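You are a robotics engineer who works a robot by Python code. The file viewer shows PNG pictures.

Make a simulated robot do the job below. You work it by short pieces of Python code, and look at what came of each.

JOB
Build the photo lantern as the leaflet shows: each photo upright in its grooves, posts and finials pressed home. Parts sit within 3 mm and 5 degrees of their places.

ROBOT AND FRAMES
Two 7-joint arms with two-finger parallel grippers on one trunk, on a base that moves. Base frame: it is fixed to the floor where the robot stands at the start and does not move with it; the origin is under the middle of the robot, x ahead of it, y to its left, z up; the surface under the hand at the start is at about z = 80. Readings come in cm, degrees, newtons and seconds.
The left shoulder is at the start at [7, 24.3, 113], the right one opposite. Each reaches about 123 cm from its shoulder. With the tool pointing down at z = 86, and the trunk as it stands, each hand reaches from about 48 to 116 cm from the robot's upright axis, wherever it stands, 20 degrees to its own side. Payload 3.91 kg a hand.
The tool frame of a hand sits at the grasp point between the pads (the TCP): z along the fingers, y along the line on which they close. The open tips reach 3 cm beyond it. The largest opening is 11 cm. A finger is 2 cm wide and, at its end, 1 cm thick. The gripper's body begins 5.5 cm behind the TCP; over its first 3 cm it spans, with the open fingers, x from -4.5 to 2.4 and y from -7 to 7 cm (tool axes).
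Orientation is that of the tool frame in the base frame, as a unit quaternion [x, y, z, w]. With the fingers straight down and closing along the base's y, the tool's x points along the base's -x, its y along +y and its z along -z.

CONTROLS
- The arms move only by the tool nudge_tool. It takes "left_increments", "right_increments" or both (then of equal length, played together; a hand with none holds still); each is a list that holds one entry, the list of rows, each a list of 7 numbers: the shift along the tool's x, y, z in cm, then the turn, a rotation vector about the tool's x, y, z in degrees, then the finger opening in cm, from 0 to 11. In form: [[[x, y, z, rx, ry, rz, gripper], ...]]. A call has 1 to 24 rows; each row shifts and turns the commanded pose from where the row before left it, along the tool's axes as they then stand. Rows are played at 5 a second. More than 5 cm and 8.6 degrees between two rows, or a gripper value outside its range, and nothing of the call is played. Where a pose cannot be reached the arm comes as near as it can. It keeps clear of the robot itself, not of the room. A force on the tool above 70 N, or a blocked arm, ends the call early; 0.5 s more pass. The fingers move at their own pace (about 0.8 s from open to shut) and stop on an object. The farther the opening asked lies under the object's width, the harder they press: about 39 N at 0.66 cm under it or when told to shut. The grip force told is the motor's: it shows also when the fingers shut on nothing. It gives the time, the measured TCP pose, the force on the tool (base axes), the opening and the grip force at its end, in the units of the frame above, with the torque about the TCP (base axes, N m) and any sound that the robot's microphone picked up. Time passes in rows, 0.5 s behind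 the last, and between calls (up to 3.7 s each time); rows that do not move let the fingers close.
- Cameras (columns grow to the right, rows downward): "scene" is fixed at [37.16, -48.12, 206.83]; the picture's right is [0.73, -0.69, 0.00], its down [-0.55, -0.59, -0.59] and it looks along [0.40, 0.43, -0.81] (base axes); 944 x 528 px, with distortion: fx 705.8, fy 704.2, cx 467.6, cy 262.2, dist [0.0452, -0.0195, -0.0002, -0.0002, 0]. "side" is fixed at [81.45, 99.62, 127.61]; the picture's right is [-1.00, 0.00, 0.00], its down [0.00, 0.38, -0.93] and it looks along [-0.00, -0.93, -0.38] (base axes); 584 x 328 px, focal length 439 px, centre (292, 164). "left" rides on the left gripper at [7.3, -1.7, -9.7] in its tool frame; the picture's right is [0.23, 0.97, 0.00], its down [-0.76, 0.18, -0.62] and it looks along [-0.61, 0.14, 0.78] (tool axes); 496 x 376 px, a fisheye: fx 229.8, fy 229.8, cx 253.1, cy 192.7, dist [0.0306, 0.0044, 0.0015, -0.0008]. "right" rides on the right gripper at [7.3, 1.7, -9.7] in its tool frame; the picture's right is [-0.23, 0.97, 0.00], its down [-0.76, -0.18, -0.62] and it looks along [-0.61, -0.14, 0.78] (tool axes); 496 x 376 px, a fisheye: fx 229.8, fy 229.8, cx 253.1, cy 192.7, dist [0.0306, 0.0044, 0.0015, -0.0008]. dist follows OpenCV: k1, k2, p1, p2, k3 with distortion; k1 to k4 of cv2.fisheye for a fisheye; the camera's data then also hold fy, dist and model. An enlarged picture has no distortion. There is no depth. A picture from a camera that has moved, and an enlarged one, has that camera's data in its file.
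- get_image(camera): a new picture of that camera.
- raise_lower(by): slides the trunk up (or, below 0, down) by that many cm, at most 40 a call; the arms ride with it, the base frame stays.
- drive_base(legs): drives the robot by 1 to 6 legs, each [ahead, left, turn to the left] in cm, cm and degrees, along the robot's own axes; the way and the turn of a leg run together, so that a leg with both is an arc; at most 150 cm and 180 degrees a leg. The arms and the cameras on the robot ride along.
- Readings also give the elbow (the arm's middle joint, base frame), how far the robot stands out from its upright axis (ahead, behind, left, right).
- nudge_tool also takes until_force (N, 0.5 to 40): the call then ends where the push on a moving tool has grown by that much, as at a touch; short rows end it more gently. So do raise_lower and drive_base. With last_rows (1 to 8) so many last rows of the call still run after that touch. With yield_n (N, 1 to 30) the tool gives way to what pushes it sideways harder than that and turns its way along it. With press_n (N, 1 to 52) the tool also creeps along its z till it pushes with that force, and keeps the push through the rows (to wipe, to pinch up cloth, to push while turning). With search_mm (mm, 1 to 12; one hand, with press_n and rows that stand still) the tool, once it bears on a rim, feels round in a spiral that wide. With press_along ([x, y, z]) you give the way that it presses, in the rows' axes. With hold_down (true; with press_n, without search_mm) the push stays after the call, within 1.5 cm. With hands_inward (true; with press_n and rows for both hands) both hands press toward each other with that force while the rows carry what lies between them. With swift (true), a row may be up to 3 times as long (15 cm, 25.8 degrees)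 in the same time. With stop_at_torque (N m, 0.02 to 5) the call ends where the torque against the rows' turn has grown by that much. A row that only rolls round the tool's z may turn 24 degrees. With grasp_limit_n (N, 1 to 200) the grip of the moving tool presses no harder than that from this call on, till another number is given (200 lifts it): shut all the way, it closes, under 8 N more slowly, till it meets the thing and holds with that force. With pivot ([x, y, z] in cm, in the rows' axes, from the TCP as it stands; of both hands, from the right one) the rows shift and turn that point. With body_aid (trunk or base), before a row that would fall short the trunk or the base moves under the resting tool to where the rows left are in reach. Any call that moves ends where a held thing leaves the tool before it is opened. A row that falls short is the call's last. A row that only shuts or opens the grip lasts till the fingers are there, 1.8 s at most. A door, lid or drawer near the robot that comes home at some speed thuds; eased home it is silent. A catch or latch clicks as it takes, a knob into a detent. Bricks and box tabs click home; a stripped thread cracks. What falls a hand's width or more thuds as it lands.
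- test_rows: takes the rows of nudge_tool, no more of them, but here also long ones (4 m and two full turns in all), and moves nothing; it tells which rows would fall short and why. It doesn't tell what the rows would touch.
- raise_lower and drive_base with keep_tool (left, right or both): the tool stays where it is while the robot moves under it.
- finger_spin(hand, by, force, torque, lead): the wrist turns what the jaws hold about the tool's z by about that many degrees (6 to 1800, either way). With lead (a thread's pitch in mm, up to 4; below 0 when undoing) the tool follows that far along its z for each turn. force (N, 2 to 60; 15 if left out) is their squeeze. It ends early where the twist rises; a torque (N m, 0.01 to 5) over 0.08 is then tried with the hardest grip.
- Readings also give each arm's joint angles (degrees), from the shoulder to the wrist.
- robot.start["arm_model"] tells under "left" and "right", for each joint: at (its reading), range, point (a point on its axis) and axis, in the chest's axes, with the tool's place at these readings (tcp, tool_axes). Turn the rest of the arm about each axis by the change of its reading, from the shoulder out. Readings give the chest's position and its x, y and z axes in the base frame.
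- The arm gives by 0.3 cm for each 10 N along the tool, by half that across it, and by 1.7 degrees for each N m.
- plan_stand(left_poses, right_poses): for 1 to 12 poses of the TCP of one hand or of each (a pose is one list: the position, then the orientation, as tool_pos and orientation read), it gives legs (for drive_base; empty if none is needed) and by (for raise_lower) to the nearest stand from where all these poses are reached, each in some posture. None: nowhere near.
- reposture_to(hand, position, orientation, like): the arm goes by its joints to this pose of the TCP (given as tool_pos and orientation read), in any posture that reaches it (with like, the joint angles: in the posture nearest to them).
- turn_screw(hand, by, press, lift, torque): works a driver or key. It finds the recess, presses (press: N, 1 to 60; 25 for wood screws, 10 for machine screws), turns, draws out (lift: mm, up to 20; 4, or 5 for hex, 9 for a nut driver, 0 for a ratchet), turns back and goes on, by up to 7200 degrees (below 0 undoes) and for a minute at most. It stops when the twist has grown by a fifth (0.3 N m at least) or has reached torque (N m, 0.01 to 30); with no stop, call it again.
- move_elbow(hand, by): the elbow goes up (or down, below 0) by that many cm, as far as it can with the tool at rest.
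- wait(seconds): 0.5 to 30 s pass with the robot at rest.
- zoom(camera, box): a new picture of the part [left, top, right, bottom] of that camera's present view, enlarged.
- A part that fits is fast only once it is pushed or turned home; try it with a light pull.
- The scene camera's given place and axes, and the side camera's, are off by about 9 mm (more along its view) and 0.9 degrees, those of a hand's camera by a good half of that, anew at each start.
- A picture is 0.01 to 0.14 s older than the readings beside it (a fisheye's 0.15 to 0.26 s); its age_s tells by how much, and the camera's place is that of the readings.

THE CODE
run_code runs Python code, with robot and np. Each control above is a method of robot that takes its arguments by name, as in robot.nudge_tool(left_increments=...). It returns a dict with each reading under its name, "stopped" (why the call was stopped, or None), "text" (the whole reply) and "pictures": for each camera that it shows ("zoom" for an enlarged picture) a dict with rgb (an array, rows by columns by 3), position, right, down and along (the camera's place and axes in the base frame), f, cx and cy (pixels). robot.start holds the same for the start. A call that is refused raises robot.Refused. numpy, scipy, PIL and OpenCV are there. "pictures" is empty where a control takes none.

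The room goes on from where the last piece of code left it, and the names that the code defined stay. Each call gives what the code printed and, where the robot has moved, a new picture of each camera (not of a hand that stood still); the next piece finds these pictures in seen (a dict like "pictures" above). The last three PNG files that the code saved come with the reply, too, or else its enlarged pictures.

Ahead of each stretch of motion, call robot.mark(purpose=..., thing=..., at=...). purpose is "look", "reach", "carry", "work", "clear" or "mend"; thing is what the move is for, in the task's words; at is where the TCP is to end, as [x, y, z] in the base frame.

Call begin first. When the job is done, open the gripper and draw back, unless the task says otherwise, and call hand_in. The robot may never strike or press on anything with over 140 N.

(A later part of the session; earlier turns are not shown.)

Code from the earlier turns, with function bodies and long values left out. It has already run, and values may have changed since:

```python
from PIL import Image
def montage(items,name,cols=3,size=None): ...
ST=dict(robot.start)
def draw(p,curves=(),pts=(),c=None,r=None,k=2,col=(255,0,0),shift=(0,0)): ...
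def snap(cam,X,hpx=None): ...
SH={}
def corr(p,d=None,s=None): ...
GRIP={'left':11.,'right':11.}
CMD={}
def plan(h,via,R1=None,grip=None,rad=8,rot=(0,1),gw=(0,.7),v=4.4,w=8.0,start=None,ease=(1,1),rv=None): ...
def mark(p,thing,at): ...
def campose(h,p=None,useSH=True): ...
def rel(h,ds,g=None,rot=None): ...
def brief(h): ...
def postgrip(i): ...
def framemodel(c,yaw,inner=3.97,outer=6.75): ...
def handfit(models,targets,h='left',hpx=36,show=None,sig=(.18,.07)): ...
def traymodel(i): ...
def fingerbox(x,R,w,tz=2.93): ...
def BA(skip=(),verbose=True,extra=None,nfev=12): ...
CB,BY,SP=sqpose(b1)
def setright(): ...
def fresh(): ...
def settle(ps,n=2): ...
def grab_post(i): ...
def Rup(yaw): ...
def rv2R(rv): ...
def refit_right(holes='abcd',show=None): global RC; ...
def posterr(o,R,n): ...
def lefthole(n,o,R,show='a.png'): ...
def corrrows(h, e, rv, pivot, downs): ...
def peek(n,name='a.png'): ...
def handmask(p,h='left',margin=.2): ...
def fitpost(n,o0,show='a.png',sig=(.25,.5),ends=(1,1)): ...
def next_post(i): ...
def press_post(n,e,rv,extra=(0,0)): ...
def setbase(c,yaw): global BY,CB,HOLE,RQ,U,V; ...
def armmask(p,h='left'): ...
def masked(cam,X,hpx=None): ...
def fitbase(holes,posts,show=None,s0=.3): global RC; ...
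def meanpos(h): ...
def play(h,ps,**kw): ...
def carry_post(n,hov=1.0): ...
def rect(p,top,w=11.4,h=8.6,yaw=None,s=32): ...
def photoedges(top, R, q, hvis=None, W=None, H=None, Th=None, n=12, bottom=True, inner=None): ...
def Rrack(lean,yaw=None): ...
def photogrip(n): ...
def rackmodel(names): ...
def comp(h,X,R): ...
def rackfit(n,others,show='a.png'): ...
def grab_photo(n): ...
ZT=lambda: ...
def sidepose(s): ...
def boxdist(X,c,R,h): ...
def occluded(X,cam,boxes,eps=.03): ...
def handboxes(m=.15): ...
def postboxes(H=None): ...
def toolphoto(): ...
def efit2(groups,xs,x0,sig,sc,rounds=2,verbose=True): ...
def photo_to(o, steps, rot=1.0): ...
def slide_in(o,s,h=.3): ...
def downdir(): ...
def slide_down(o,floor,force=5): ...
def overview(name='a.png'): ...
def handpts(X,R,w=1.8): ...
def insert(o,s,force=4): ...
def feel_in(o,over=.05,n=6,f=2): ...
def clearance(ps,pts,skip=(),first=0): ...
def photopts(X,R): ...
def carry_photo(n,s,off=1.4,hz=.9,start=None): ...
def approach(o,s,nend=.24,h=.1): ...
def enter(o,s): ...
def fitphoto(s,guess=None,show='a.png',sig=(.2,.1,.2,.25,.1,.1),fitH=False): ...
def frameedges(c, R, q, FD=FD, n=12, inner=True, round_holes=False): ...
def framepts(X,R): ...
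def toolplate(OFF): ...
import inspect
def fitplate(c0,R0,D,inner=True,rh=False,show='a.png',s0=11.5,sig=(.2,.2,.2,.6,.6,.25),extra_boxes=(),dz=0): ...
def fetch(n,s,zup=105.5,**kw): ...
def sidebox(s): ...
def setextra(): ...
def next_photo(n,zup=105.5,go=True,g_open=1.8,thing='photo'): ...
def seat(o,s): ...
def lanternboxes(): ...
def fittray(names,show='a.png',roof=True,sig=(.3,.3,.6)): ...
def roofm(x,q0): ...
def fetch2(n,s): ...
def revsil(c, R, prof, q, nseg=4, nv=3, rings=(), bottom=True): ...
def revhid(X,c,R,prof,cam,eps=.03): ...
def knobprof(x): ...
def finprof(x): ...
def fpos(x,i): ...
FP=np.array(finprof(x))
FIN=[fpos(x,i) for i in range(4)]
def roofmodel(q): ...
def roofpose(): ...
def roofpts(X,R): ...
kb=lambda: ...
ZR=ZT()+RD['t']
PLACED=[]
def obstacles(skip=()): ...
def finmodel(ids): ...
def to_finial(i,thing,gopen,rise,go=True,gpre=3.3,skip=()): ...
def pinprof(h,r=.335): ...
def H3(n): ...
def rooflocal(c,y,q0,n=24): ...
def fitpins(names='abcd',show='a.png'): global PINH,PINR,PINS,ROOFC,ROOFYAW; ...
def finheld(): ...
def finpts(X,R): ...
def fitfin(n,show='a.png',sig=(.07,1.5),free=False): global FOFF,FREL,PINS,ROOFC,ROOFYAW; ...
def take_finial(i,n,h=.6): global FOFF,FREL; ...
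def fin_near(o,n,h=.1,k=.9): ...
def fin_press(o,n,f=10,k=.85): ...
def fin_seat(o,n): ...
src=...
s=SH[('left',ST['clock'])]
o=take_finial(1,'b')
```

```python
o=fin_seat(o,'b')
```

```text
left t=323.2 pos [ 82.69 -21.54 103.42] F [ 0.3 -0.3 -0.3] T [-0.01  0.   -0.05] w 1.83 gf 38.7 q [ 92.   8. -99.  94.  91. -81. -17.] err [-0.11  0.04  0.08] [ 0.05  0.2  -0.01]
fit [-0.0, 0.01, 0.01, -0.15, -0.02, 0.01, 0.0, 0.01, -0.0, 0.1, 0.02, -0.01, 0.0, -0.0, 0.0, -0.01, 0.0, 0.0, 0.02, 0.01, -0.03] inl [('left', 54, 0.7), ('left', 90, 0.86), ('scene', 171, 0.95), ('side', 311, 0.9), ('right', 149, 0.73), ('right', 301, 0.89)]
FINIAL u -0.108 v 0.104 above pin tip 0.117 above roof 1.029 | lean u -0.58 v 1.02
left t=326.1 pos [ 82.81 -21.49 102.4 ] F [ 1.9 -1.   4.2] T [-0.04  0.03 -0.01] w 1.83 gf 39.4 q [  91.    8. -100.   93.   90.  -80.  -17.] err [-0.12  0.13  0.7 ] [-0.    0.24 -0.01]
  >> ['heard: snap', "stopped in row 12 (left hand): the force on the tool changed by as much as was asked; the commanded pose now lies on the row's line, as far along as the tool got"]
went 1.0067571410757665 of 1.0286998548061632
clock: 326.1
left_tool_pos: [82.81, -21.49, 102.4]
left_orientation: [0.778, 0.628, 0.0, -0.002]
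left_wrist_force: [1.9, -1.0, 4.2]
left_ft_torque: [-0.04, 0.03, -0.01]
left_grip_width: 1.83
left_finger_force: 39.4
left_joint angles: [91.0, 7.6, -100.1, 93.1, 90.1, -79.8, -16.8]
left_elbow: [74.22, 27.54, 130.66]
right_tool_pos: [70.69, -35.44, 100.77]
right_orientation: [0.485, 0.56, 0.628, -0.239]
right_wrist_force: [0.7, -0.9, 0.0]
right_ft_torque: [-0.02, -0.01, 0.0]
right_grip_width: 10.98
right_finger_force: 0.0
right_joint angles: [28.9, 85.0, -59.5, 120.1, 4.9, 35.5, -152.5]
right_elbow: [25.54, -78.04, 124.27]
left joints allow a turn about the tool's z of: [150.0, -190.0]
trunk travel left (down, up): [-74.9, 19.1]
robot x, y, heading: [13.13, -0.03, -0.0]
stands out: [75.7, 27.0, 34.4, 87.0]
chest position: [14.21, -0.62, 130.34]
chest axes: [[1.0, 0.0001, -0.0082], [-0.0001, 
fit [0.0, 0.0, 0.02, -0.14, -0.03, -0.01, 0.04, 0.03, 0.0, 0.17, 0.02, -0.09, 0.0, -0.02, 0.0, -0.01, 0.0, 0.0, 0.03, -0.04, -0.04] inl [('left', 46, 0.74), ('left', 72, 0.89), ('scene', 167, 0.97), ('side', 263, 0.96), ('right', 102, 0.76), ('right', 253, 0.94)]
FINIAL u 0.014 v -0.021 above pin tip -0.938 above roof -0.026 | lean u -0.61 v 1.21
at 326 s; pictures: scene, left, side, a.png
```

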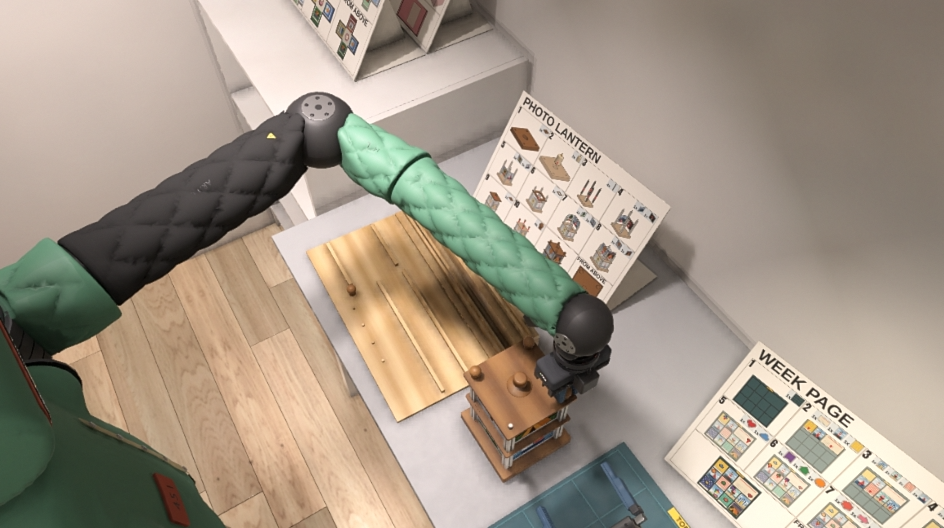

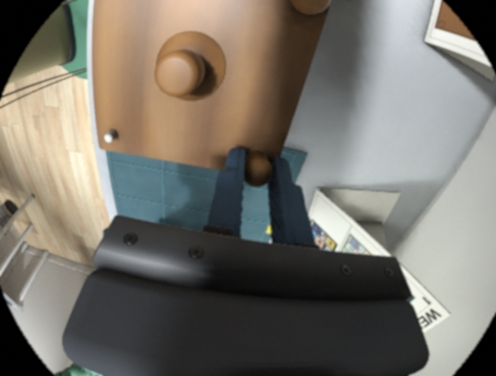

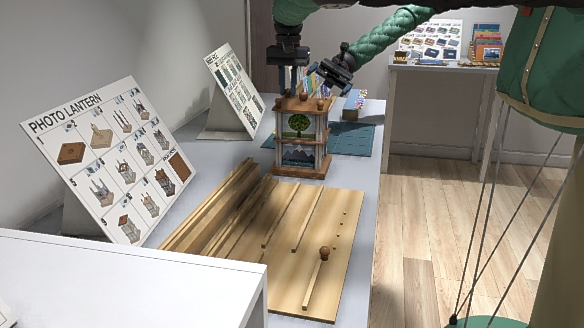

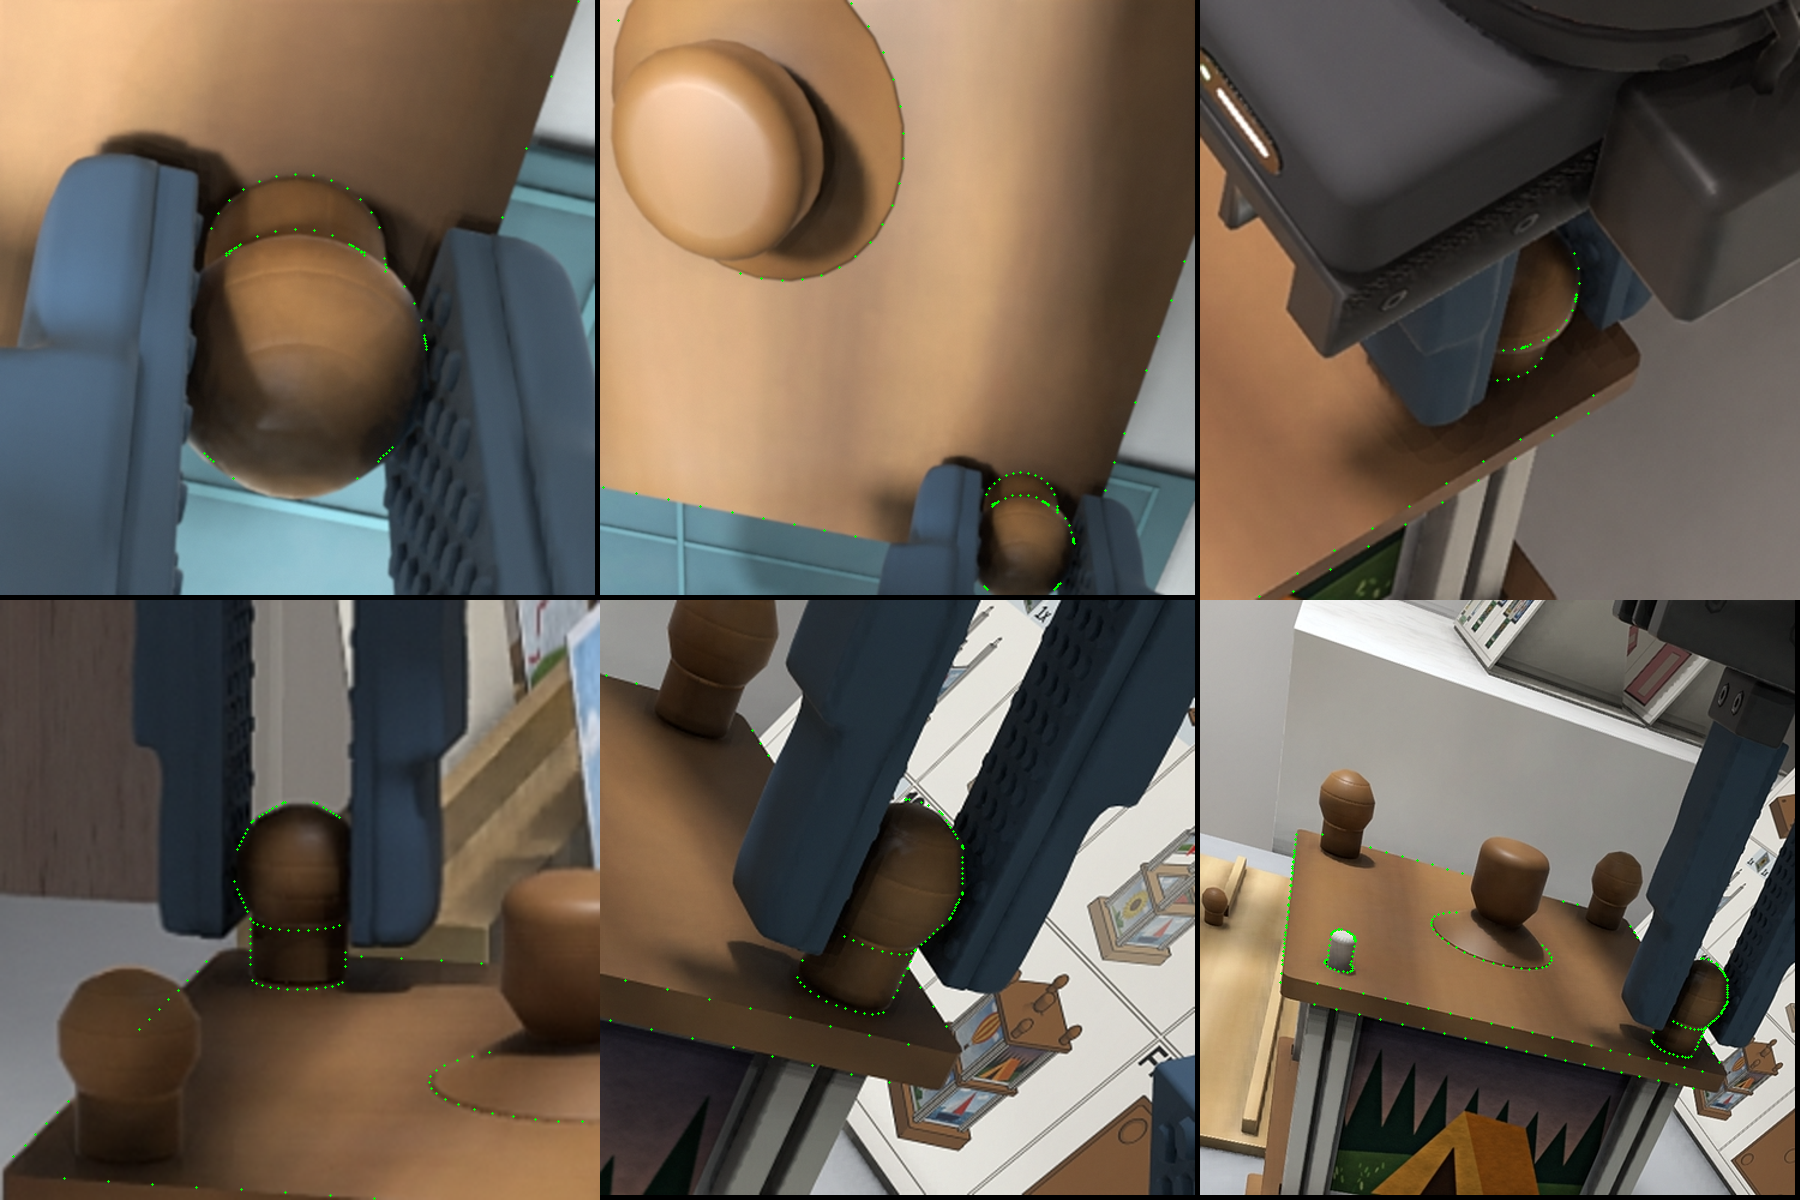

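```python
PLACED.append('b')
to_finial(0,'finial',3.3,5.4)
print(SH[('left',ST['clock'])])
fitpins('a',show=None)
xv,Rv=campose('left');p=snap('left',FIN[0]+[0,0,1],55)
foot=lambda w:[[FIN[0]+[0,0,.62]+a*Rv[:,0]+s*b*Rv[:,1] for a,b in((-1,w/2),(1,w/2),(1,w/2+1.1),(-1,w/2+1.1),(-1,w/2))] for s in(-1,1)]
draw(p,curves=[np.array(c) for c in foot(1.85)+foot(3.3)],k=1.8).save('b.png')
```

```text
finb 1.6 knob 3.1 knob 3.1 finc 3.3 finc 3.7 find 5.9 find 9.4 find 13.2 find 17.1 roof 20.9 t0 21.5 t0 20.0 t0 17.3 t0 13.5 t0 9.4 t0 5.3 t0 2.6 t0 1.9
left t=326.7 pos [ 82.74 -21.49 102.23] F [-0.7  0.   0.2] T [0.05 0.   0.  ] w 3.34 gf 0.1 q [  91.    8. -100.   93.   90.  -80.  -17.] err [ 0.02  0.05 -0.15] [ 0.1   0.27 -0.15]
left t=331.9 pos [75.49 30.42 86.91] F [-0.2  0.9  0.4] T [ 0.03 -0.05  0.03] w 3.34 gf 0.0 q [  84.   60. -111.  118.   73.  -68.  -40.] err [ 0.04  0.04 -0.43] [0.14 0.12 0.12]
fit [-0.002, -0.077, 0.062, -0.003, -0.0, -0.0] sd [0.015, 0.024, 0.04, 0.05, 0.05, 0.05] inl [('left', 76, 0.62)]
vis err [ 0.05 -0.08 -0.36] [0.14 0.11 0.12]
[-0.   -0.08  0.06 -0.   -0.   -0.  ]
fit [-0.06, 0.05, 0.01, 0.63, -0.01, -0.01, 0.0, 0.0, 0.0, 0.0, 0.0, 0.0, 0.0, 0.0, 0.01, 0.0, -0.0] inl [('scene', 182, 0.98), ('side', 118, 0.93), ('right', 119, 0.98), ('right', 39, 0.77)]
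[ 78.75 -15.11  98.64] -11.809239486127128 {'a': array([ 72.33, -19.31,  98.64]), 'b': array([ 82.94, -21.63,  98.64]), 'c': array([ 85.28, -11.04,  98.64]), 'd': array([74.68, -8.7 , 98.64])} 0.913795019230645 0.3418162893394083
at 332 s; pictures: scene, left, side, a.png, b.png
```

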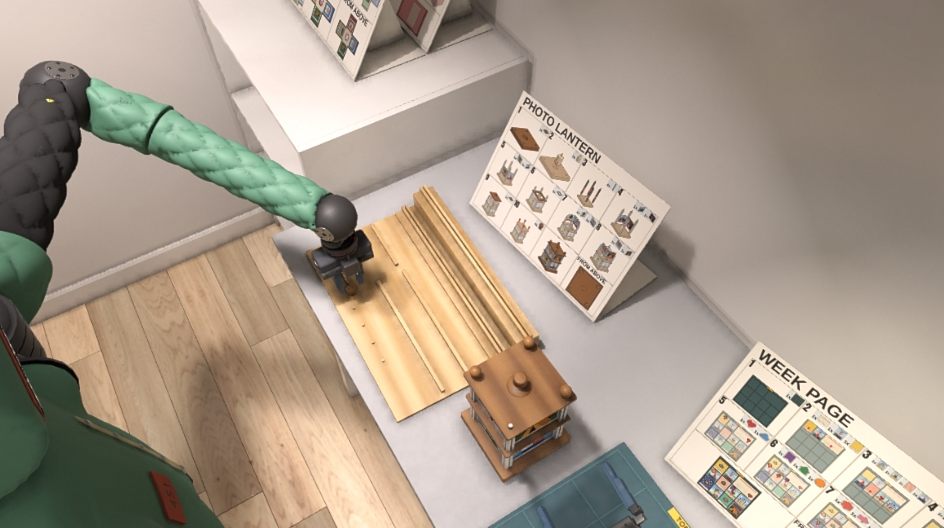

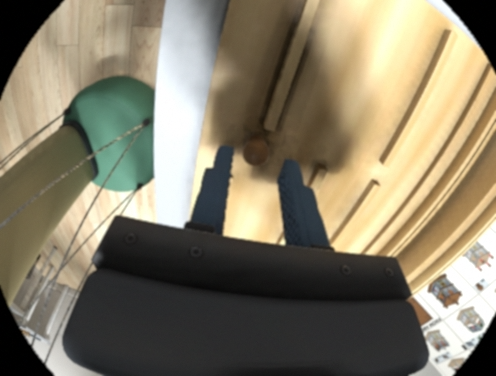

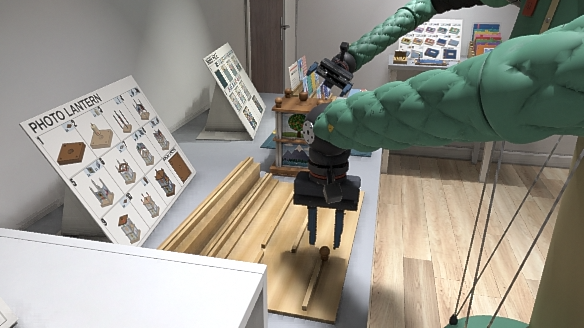

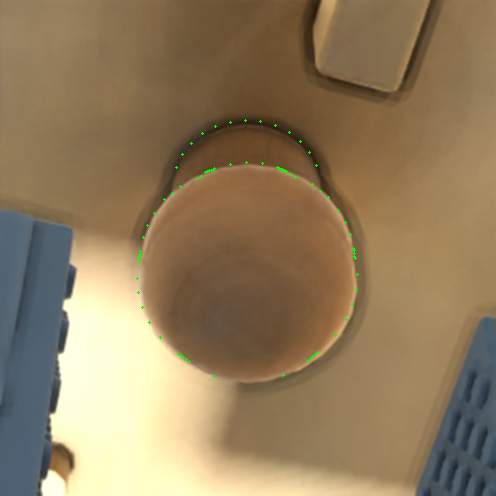

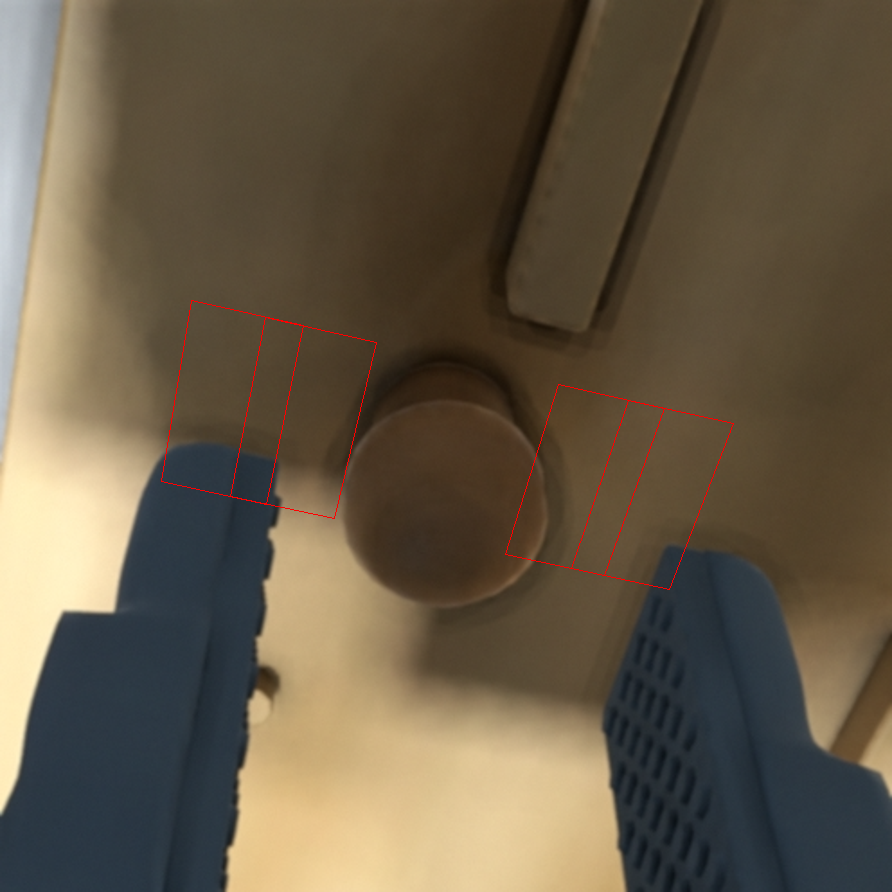

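```python
src=inspect.getsource(take_finial).replace("g,Rg=comp('left',g0,RF)","g,Rg=comp('left',g0,RF);g[2]=g0[2]+.4*(g[2]-g0[2])").replace("4.2 if n","4.5 if n")
exec(src)
o=take_finial(0,'a')
```

```text
left t=334.2 pos [75.45 30.28 84.38] F [0.7 0.1 0.6] T [ 0.05 -0.03  0.02] w 1.83 gf 39.3 q [  81.   59. -111.  117.   72.  -66.  -41.] err [ 0.09 -0.18 -0.15] [ 0.04  0.08 -0.29]
fit [-0.118, 0.061, 0.037, 0.003, 0.004, -0.003] sd [0.015, 0.036, 0.059, 0.05, 0.05, 0.05] inl [('left', 35, 0.63)]
in hand [0.08 0.   3.54]
roof 32.6 roof 32.6 roof 33.0 find 32.5 find 29.7 find 26.0 roof 22.1 roof 18.0 find 13.9 find 9.7 find 5.8 find 2.5 find 1.8 find 1.9 knob 3.4 roof 2.6 roof 1.7
left t=339.3 pos [ 72.32 -19.02 103.61] F [ 0.1 -0.3  0. ] T [-0.02  0.    0.01] w 1.86 gf 39.3 q [  91.   11. -100.  108.   87.  -80.   -5.] err [ 0.1   0.16 -0.26] [ 0.07  0.04 -0.26]
fit [-0.02, 0.01, -0.02, -0.83, -0.09, 0.01, -0.0, 0.01, -0.0, 0.01, -0.03, 0.07, 0.0, 0.0, 0.0, -0.0, 0.0, -0.0, 0.0, -0.01, -0.0] inl [('left', 56, 0.68), ('left', 112, 0.81), ('scene', 98, 0.94), ('side', 298, 0.84), ('right', 221, 0.86), ('right', 278, 0.9)]
FINIAL u 0.053 v 0.241 above pin tip 0.573 above roof 1.486 | lean u -0.31 v 0.75
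at 339 s; pictures: scene, left, side, b.png, a.png
```

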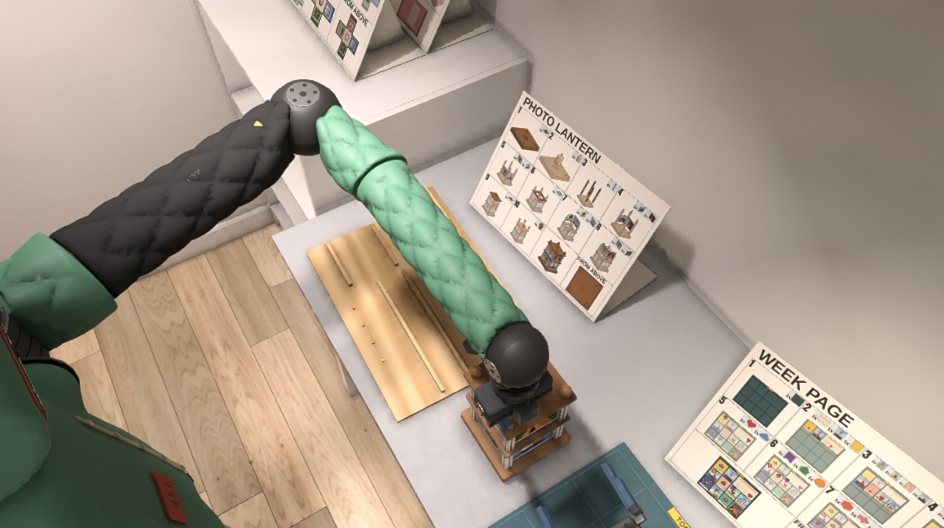

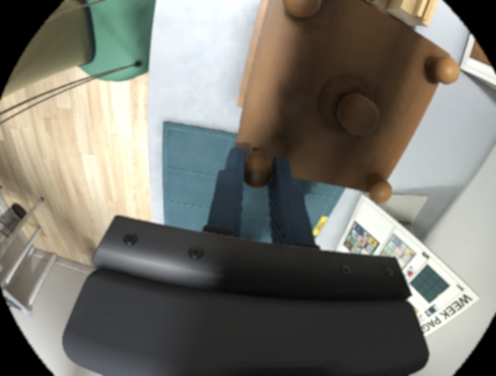

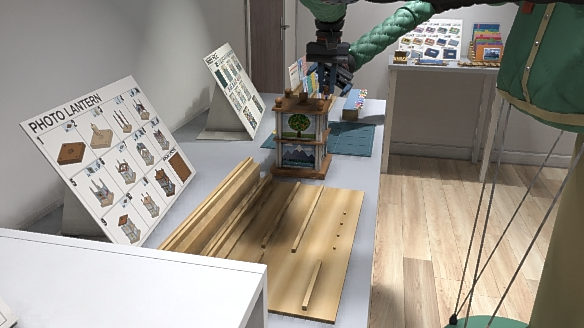

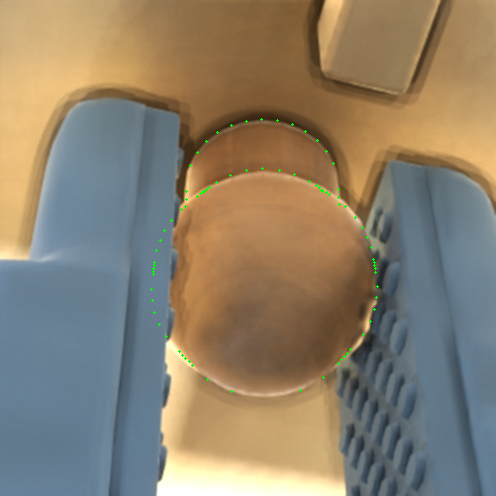

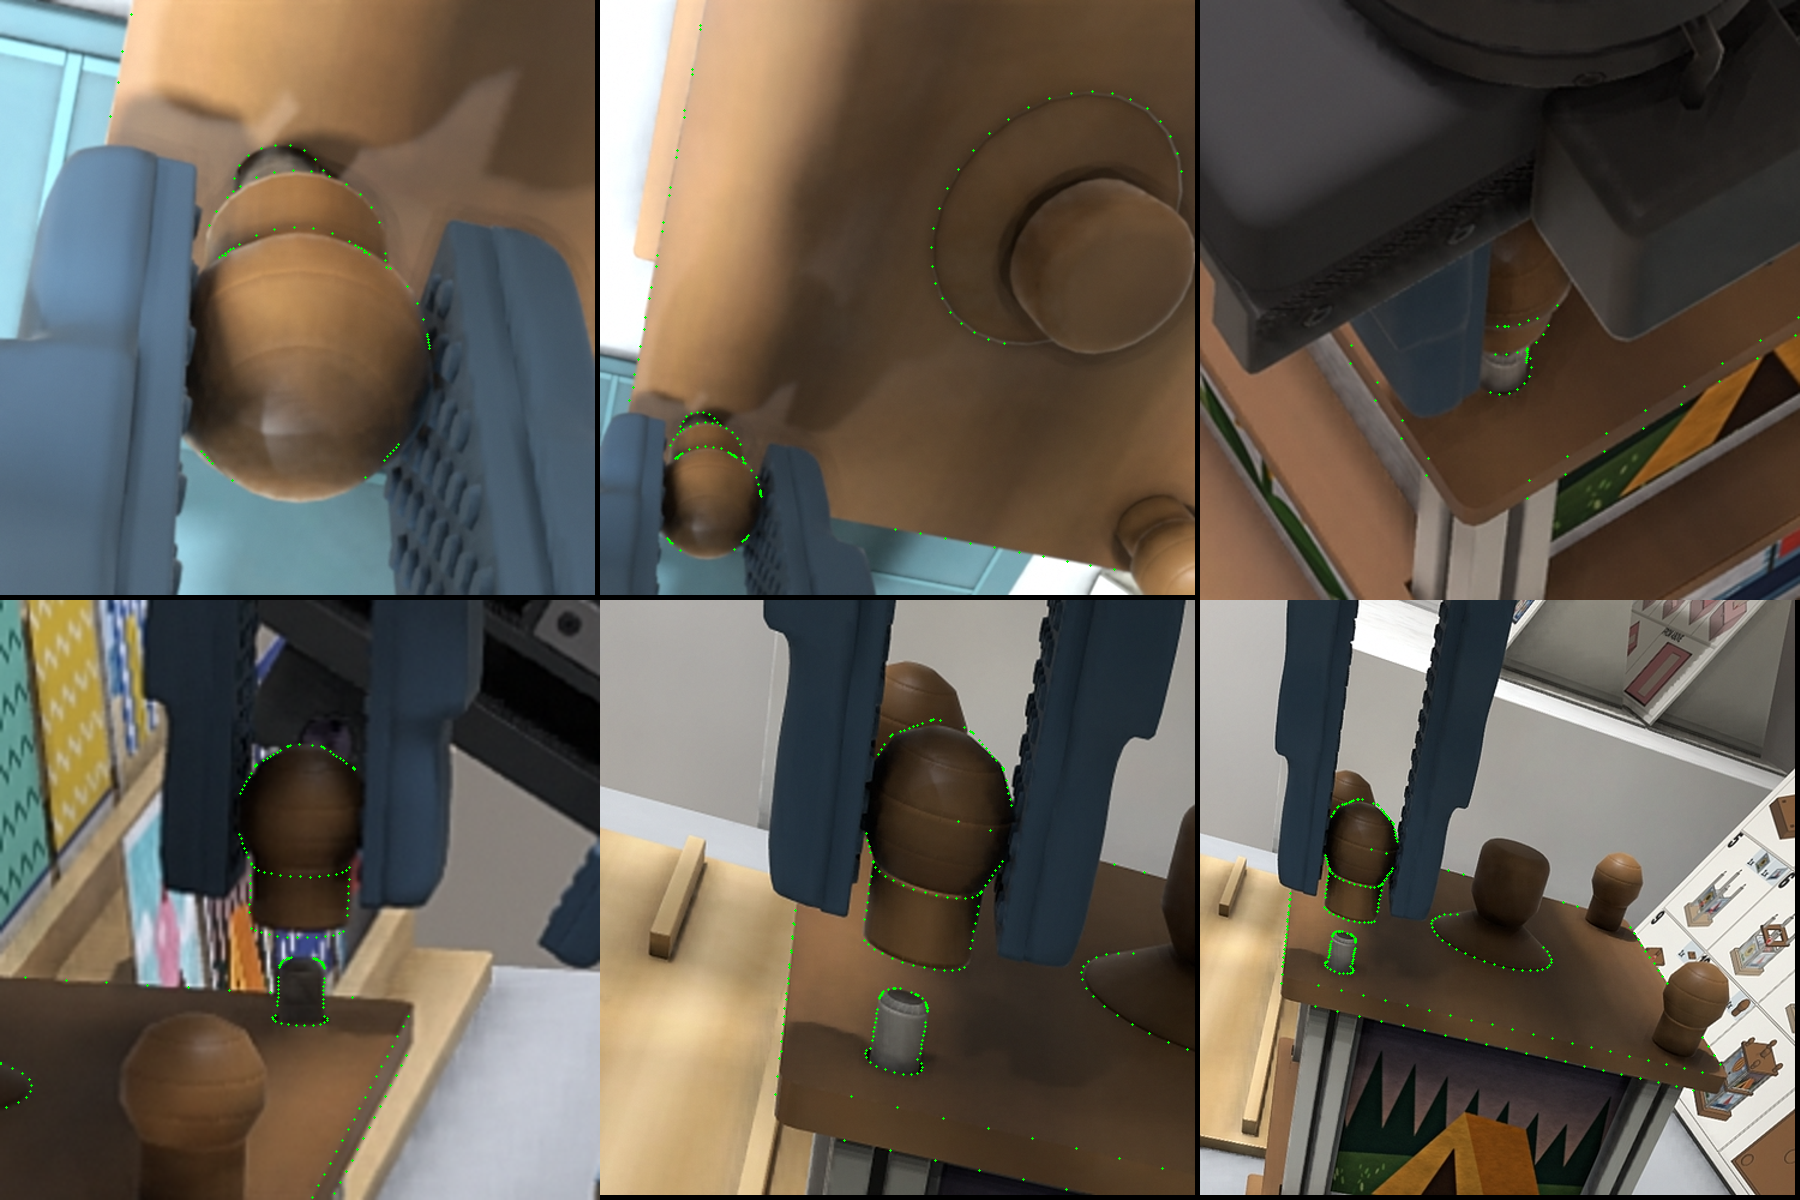

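```python
o=fin_near(o,'a',h=.14,k=1.0)
if np.hypot(*o['e'][:2])<.16: o=fin_press(o,'a',f=8)
```

```text
left t=340.4 pos [ 72.26 -19.33 103.24] F [-0.9  0.2  0.3] T [-0.03 -0.02 -0.02] w 1.86 gf 38.7 q [  91.   11. -100.  108.   87.  -80.   -5.] err [ 0.13  0.05 -0.27] [ 0.09 -0.11 -0.21]
fit [0.0, 0.01, 0.0, -0.21, -0.04, 0.01, -0.0, 0.01, -0.0, 0.0, 0.06, 0.17, 0.01, -0.0, 0.0, -0.01, 0.0, 0.0, 0.0, -0.03, -0.01] inl [('left', 59, 0.69), ('left', 113, 0.76), ('scene', 76, 0.93), ('side', 285, 0.87), ('right', 191, 0.82), ('right', 246, 0.89)]
FINIAL u 0.049 v -0.036 above pin tip 0.156 above roof 1.070 | lean u -0.54 v 0.90
left t=343.4 pos [ 72.19 -19.37 102.27] F [0.1 0.  2.4] T [-0.01 -0.01 -0.01] w 1.86 gf 39.0 q [  90.   10. -100.  108.   86.  -80.   -5.] err [0.09 0.04 0.4 ] [ 0.09  0.06 -0.28]
  >> ['heard: snap', "stopped in row 12 (left hand): the force on the tool changed by as much as was asked; the commanded pose now lies on the row's line, as far along as the tool got"]
went 0.9999059203378238 of 1.06957575582274
clock: 343.4
left_tool_pos: [72.19, -19.37, 102.27]
left_orientation: [0.782, 0.624, 0.001, 0.003]
left_wrist_force: [0.1, 0.0, 2.4]
left_ft_torque: [-0.01, -0.01, -0.01]
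left_grip_width: 1.86
left_finger_force: 39.0
left_joint angles: [90.1, 10.5, -100.2, 107.8, 86.2, -79.9, -5.0]
left_elbow: [74.09, 30.54, 130.29]
right_tool_pos: [70.69, -35.44, 100.77]
right_orientation: [0.485, 0.56, 0.628, -0.239]
right_wrist_force: [0.0, 0.4, -0.9]
right_ft_torque: [0.03, -0.01, 0.03]
right_grip_width: 10.98
right_finger_force: 0.1
right_joint angles: [27.7, 84.7, -58.7, 119.7, 4.7, 35.7, -152.7]
right_elbow: [25.57, -77.66, 124.3]
left joints allow a turn about the tool's z of: [160.0, -180.0]
trunk travel left (down, up): [-75.4, 18.6]
robot x, y, heading: [13.13, -0.03, -0.0]
stands out: [69.0, 27.0, 37.4, 86.9]
chest position: [14.18, -0.57, 130.8]
chest axes: [[1.0, 0.0, -0.0079], [0.0, 1.0, 0
fit [0.01, 0.01, -0.0, 0.22, -0.08, -0.01, -0.0, -0.08, -0.0, 0.01, 0.0, 0.12, 0.01, 0.0, 0.01, -0.01, 0.0, 0.0, 0.02, -0.06, -0.06] inl [('left', 46, 0.65), ('left', 95, 0.83), ('scene', 51, 0.98), ('side', 222, 0.9), ('right', 130, 0.72), ('right', 185, 0.89)]
FINIAL u -0.016 v -0.020 above pin tip -0.937 above roof -0.023 | lean u -0.40 v 0.70
at 343 s; pictures: scene, left, side, a.png
```

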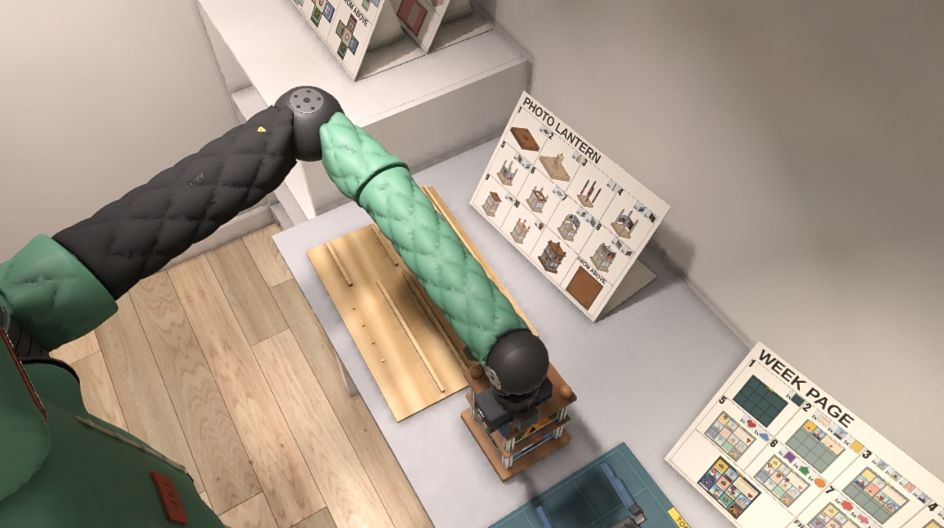

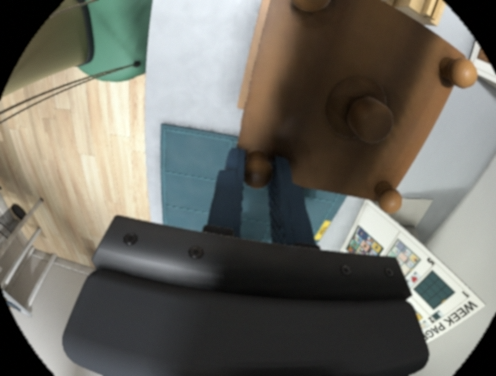

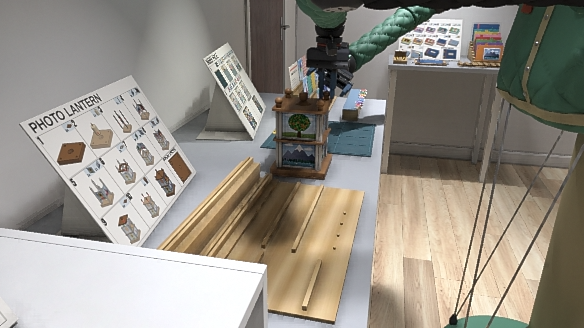

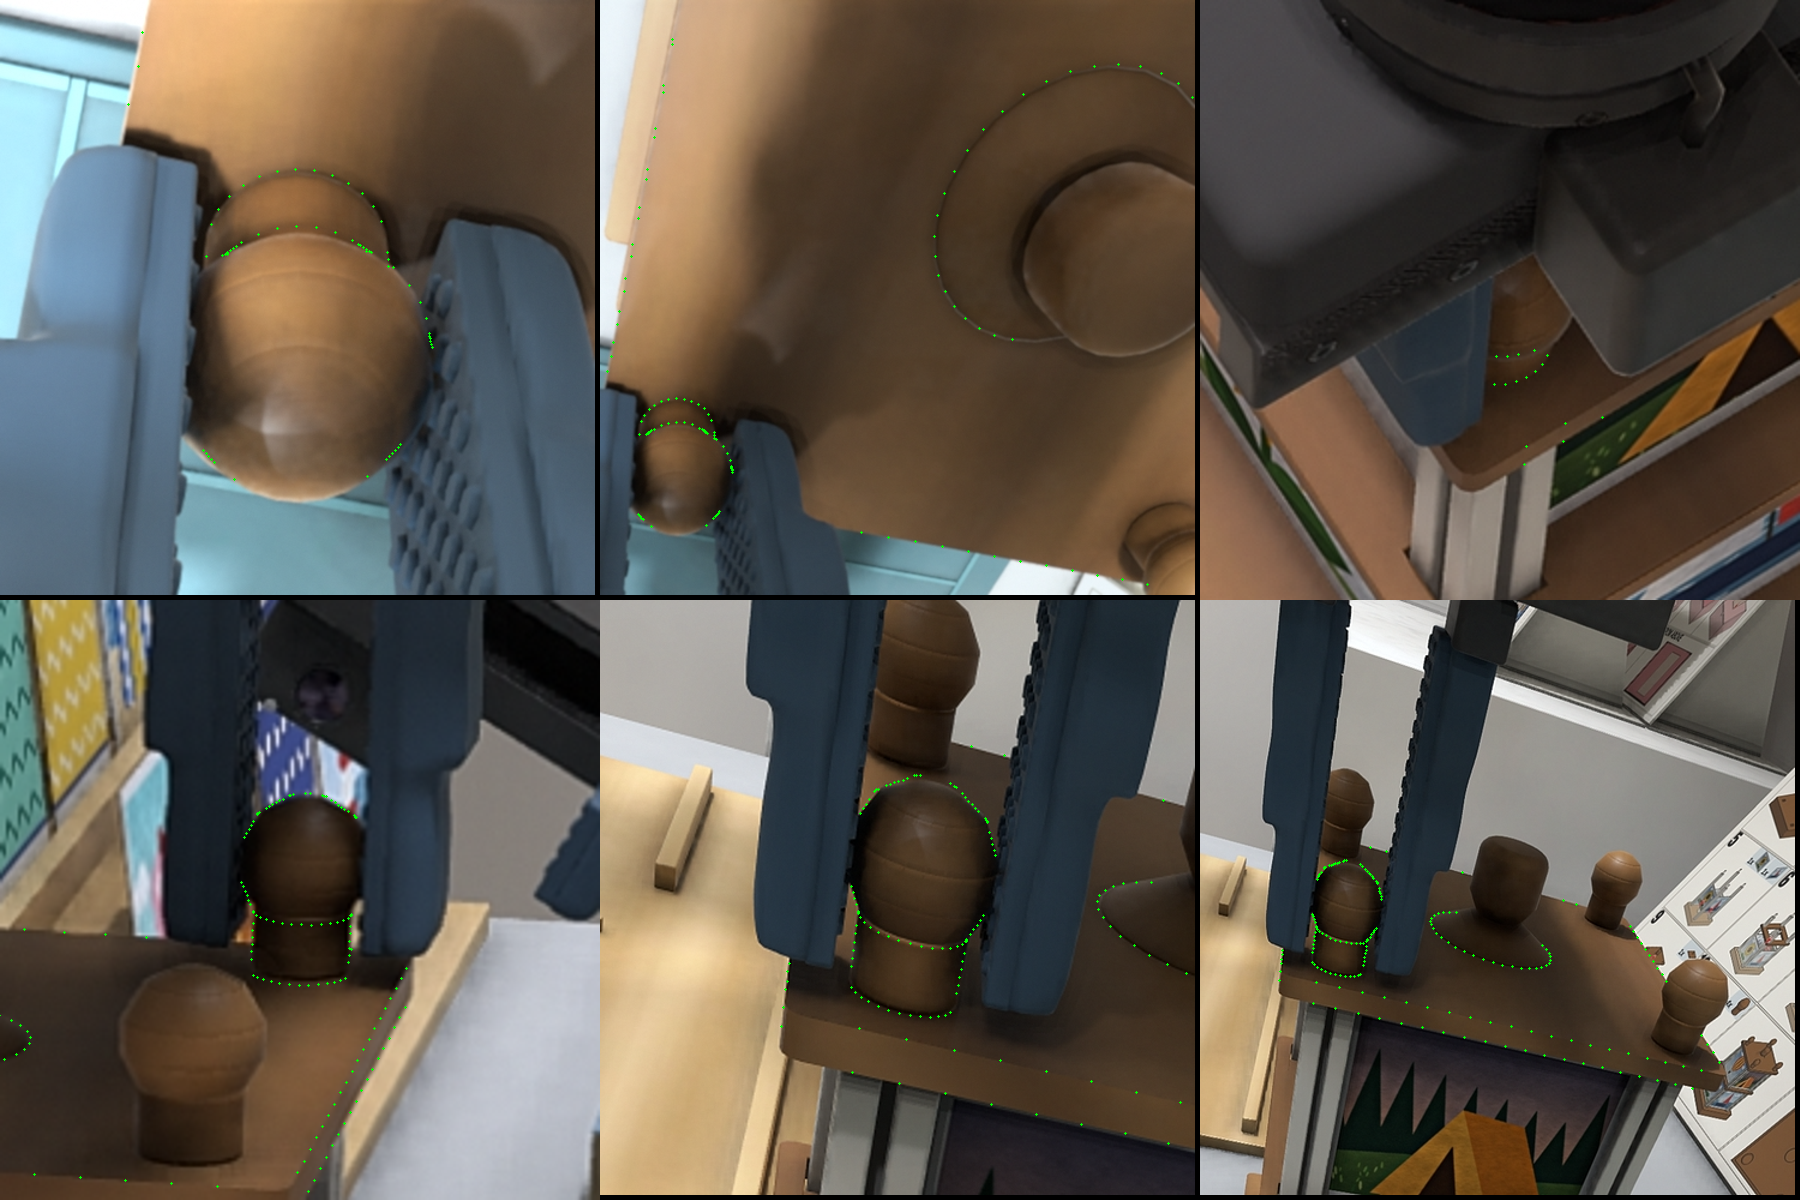

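```python
PLACED.append('a')
x,R=CMD['left'];up=x+[0,0,7];end=np.array([63,2,112.])
g0=GRIP['left'];GRIP['left']=3.6
ps=plan('left',[up,end],R,6.0,rad=3,gw=(.3,.9));GRIP['left']=g0
clearance([(x,R,0)]+ps,lambda X,R:handpts(X,R,3.6),first=1)
mark('clear','finial',end)
play('left',rel('left',[[0,0,0]],3.6))
play('left',settle(ps))
c=CB+[0,0,9.5]
montage([draw(snap('side',c,52),c=c,r=164,k=2.1),draw(snap('right',c,100),k=1.38),draw(snap('scene',c,76),c=c,r=262,k=1.25)],'a.png',3)
fitpins('',show=None)
ct=CB.copy();ct[2]=ZR+1
ims=[]
for p,r,k in((snap('side',ct,27),190,2.4),(snap('right',ct,64),0,1.8)):
    q=corr(p);pts=[(lambda a:a[0][a[2]])(revsil(ROOFC+(H3(n)-np.r_[CB[:2],ZR])@rv2R([0,0,ROOFYAW-BY]).T,np.eye(3),FP,q,rings=(0,))) for n in 'abcd']
    ims.append(draw(p,pts=pts,c=ct if r else None,r=r,k=k))
montage(ims,'b.png',2)
```

```text
fina 1.8 fina 4.0 fina 5.5 find 6.3 find 7.1 find 8.8 find 11.1 find 13.0
left t=344.0 pos [ 72.09 -19.53 102.01] F [0.2 0.3 0.1] T [-0.01 -0.01  0.02] w 3.54 gf 0.0 q [  90.   10. -100.  108.   86.  -80.   -5.] err [-0.04 -0.16 -0.21] [ 0.15  0.13 -0.21]
left t=346.3 pos [ 62.96   1.9  111.87] F [0.  0.6 0.5] T [-0.03 -0.01  0.01] w 6.26 gf 0.0 q [ 97.  35. -96. 134.  92. -84.  -3.] err [-0.   -0.15 -0.12] [-0.06 -0.07 -0.29]
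fit [-0.12, 0.01, 0.0, 0.76, 0.0, 0.0, 0.0, 0.0, 0.0, 0.0, 0.0, 0.0, 0.0, 0.0, -0.0, -0.02, -0.02] inl [('scene', 152, 0.97), ('side', 162, 0.91), ('right', 64, 1.0), ('right', 39, 0.87)]
[ 78.69 -15.16  98.64] -11.680634065964659 {'a': array([ 72.34, -19.3 ,  98.64]), 'b': array([ 82.94, -21.63,  98.64]), 'c': array([ 85.28, -11.04,  98.64]), 'd': array([74.68, -8.7 , 98.64])} 0.91 0.34
at 346 s; pictures: scene, left, side, b.png
```

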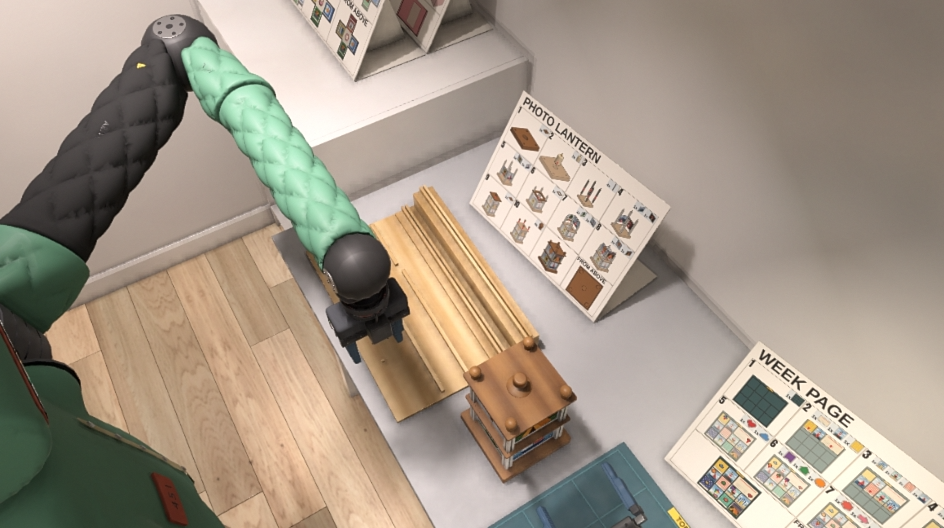

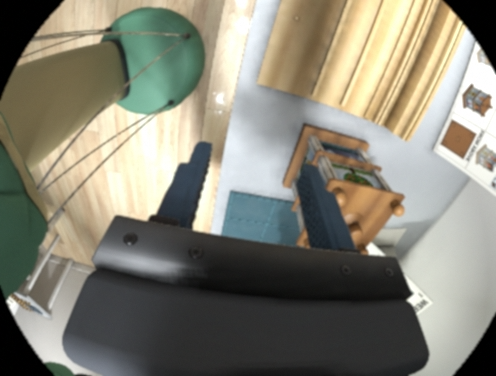

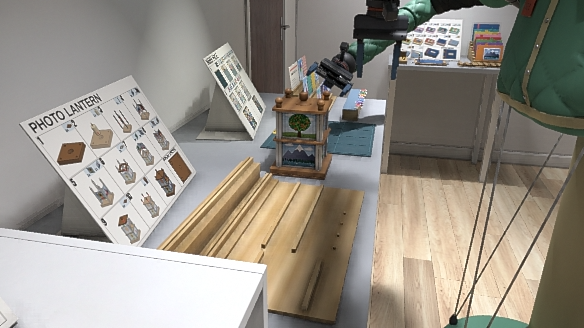

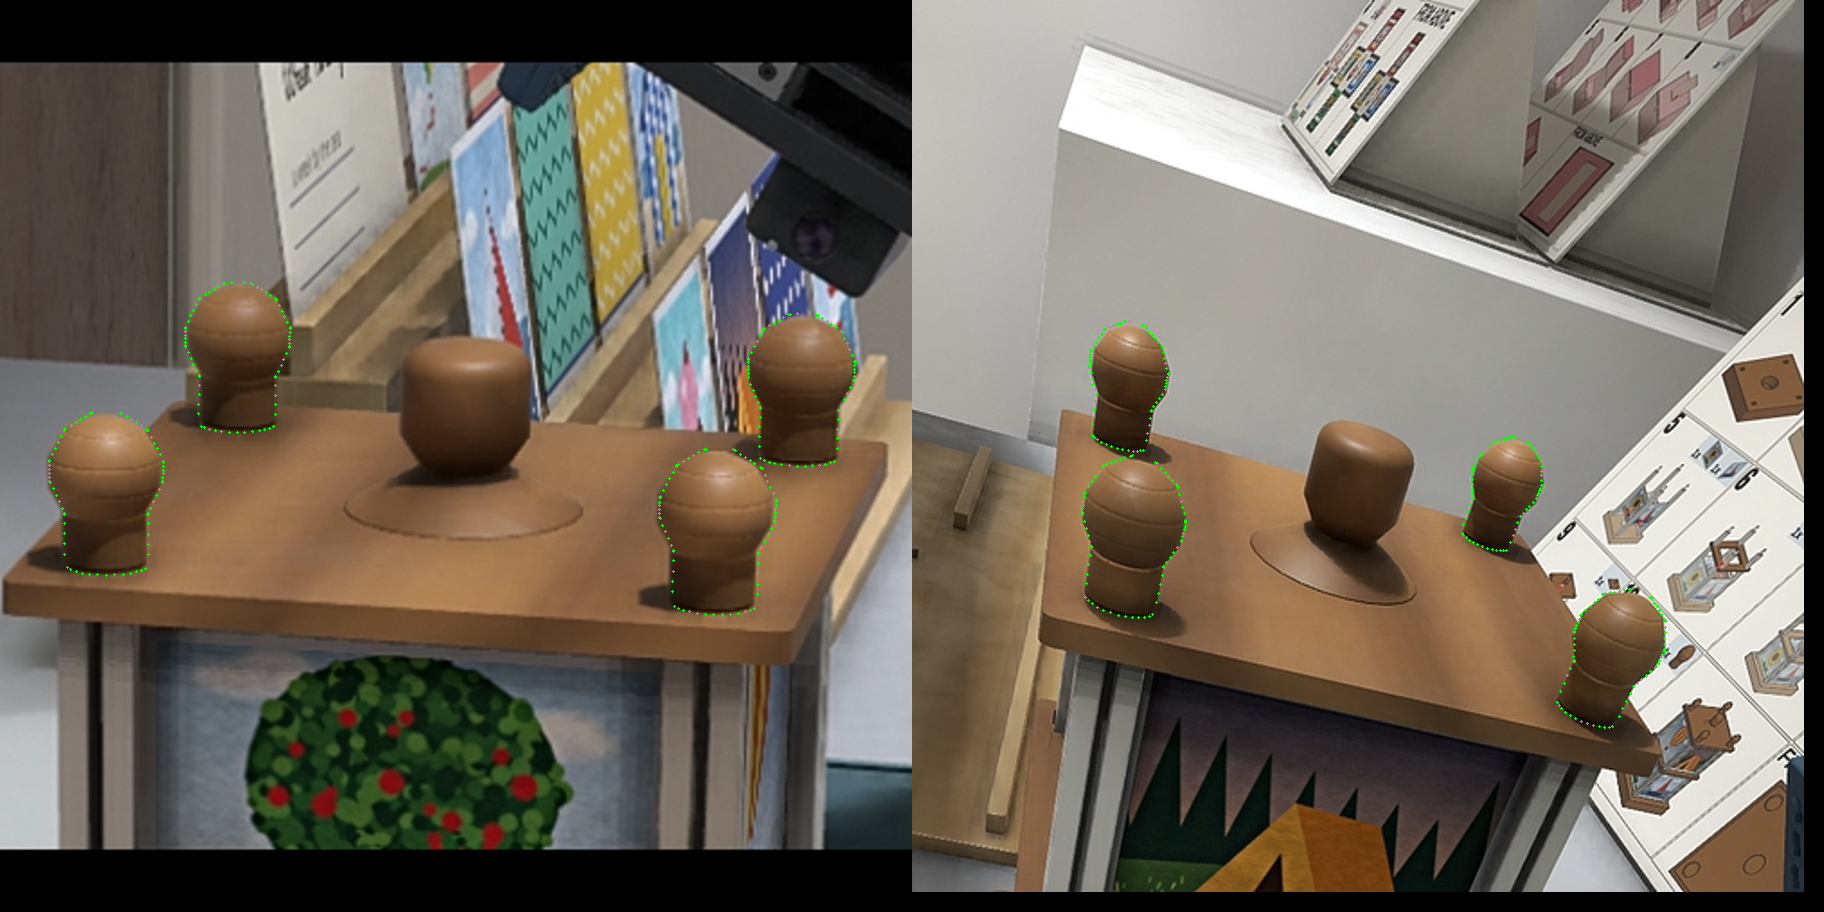

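```python
c=CB+[0,0,9.5]
montage([draw(snap('side',c,52),c=c,r=164,k=1.9),draw(snap('right',c,100),k=1.25),draw(snap('scene',c,76),c=c,r=262,k=1.2)],'a.png',3)
z=robot.zoom(camera='scene',box=[455,150,685,290])['pictures']['zoom']['rgb'];Image.fromarray(z).resize((int(z.shape[1]*1.8),int(z.shape[0]*1.8)),Image.BICUBIC).save('b.png')
z=robot.zoom(camera='scene',box=[480,215,610,290])['pictures']['zoom']['rgb'];Image.fromarray(z).resize((int(z.shape[1]*1.8),int(z.shape[0]*1.8)),Image.BICUBIC).save('c.png')
```

```text
at 346 s; pictures: a.png, b.png, c.png
```

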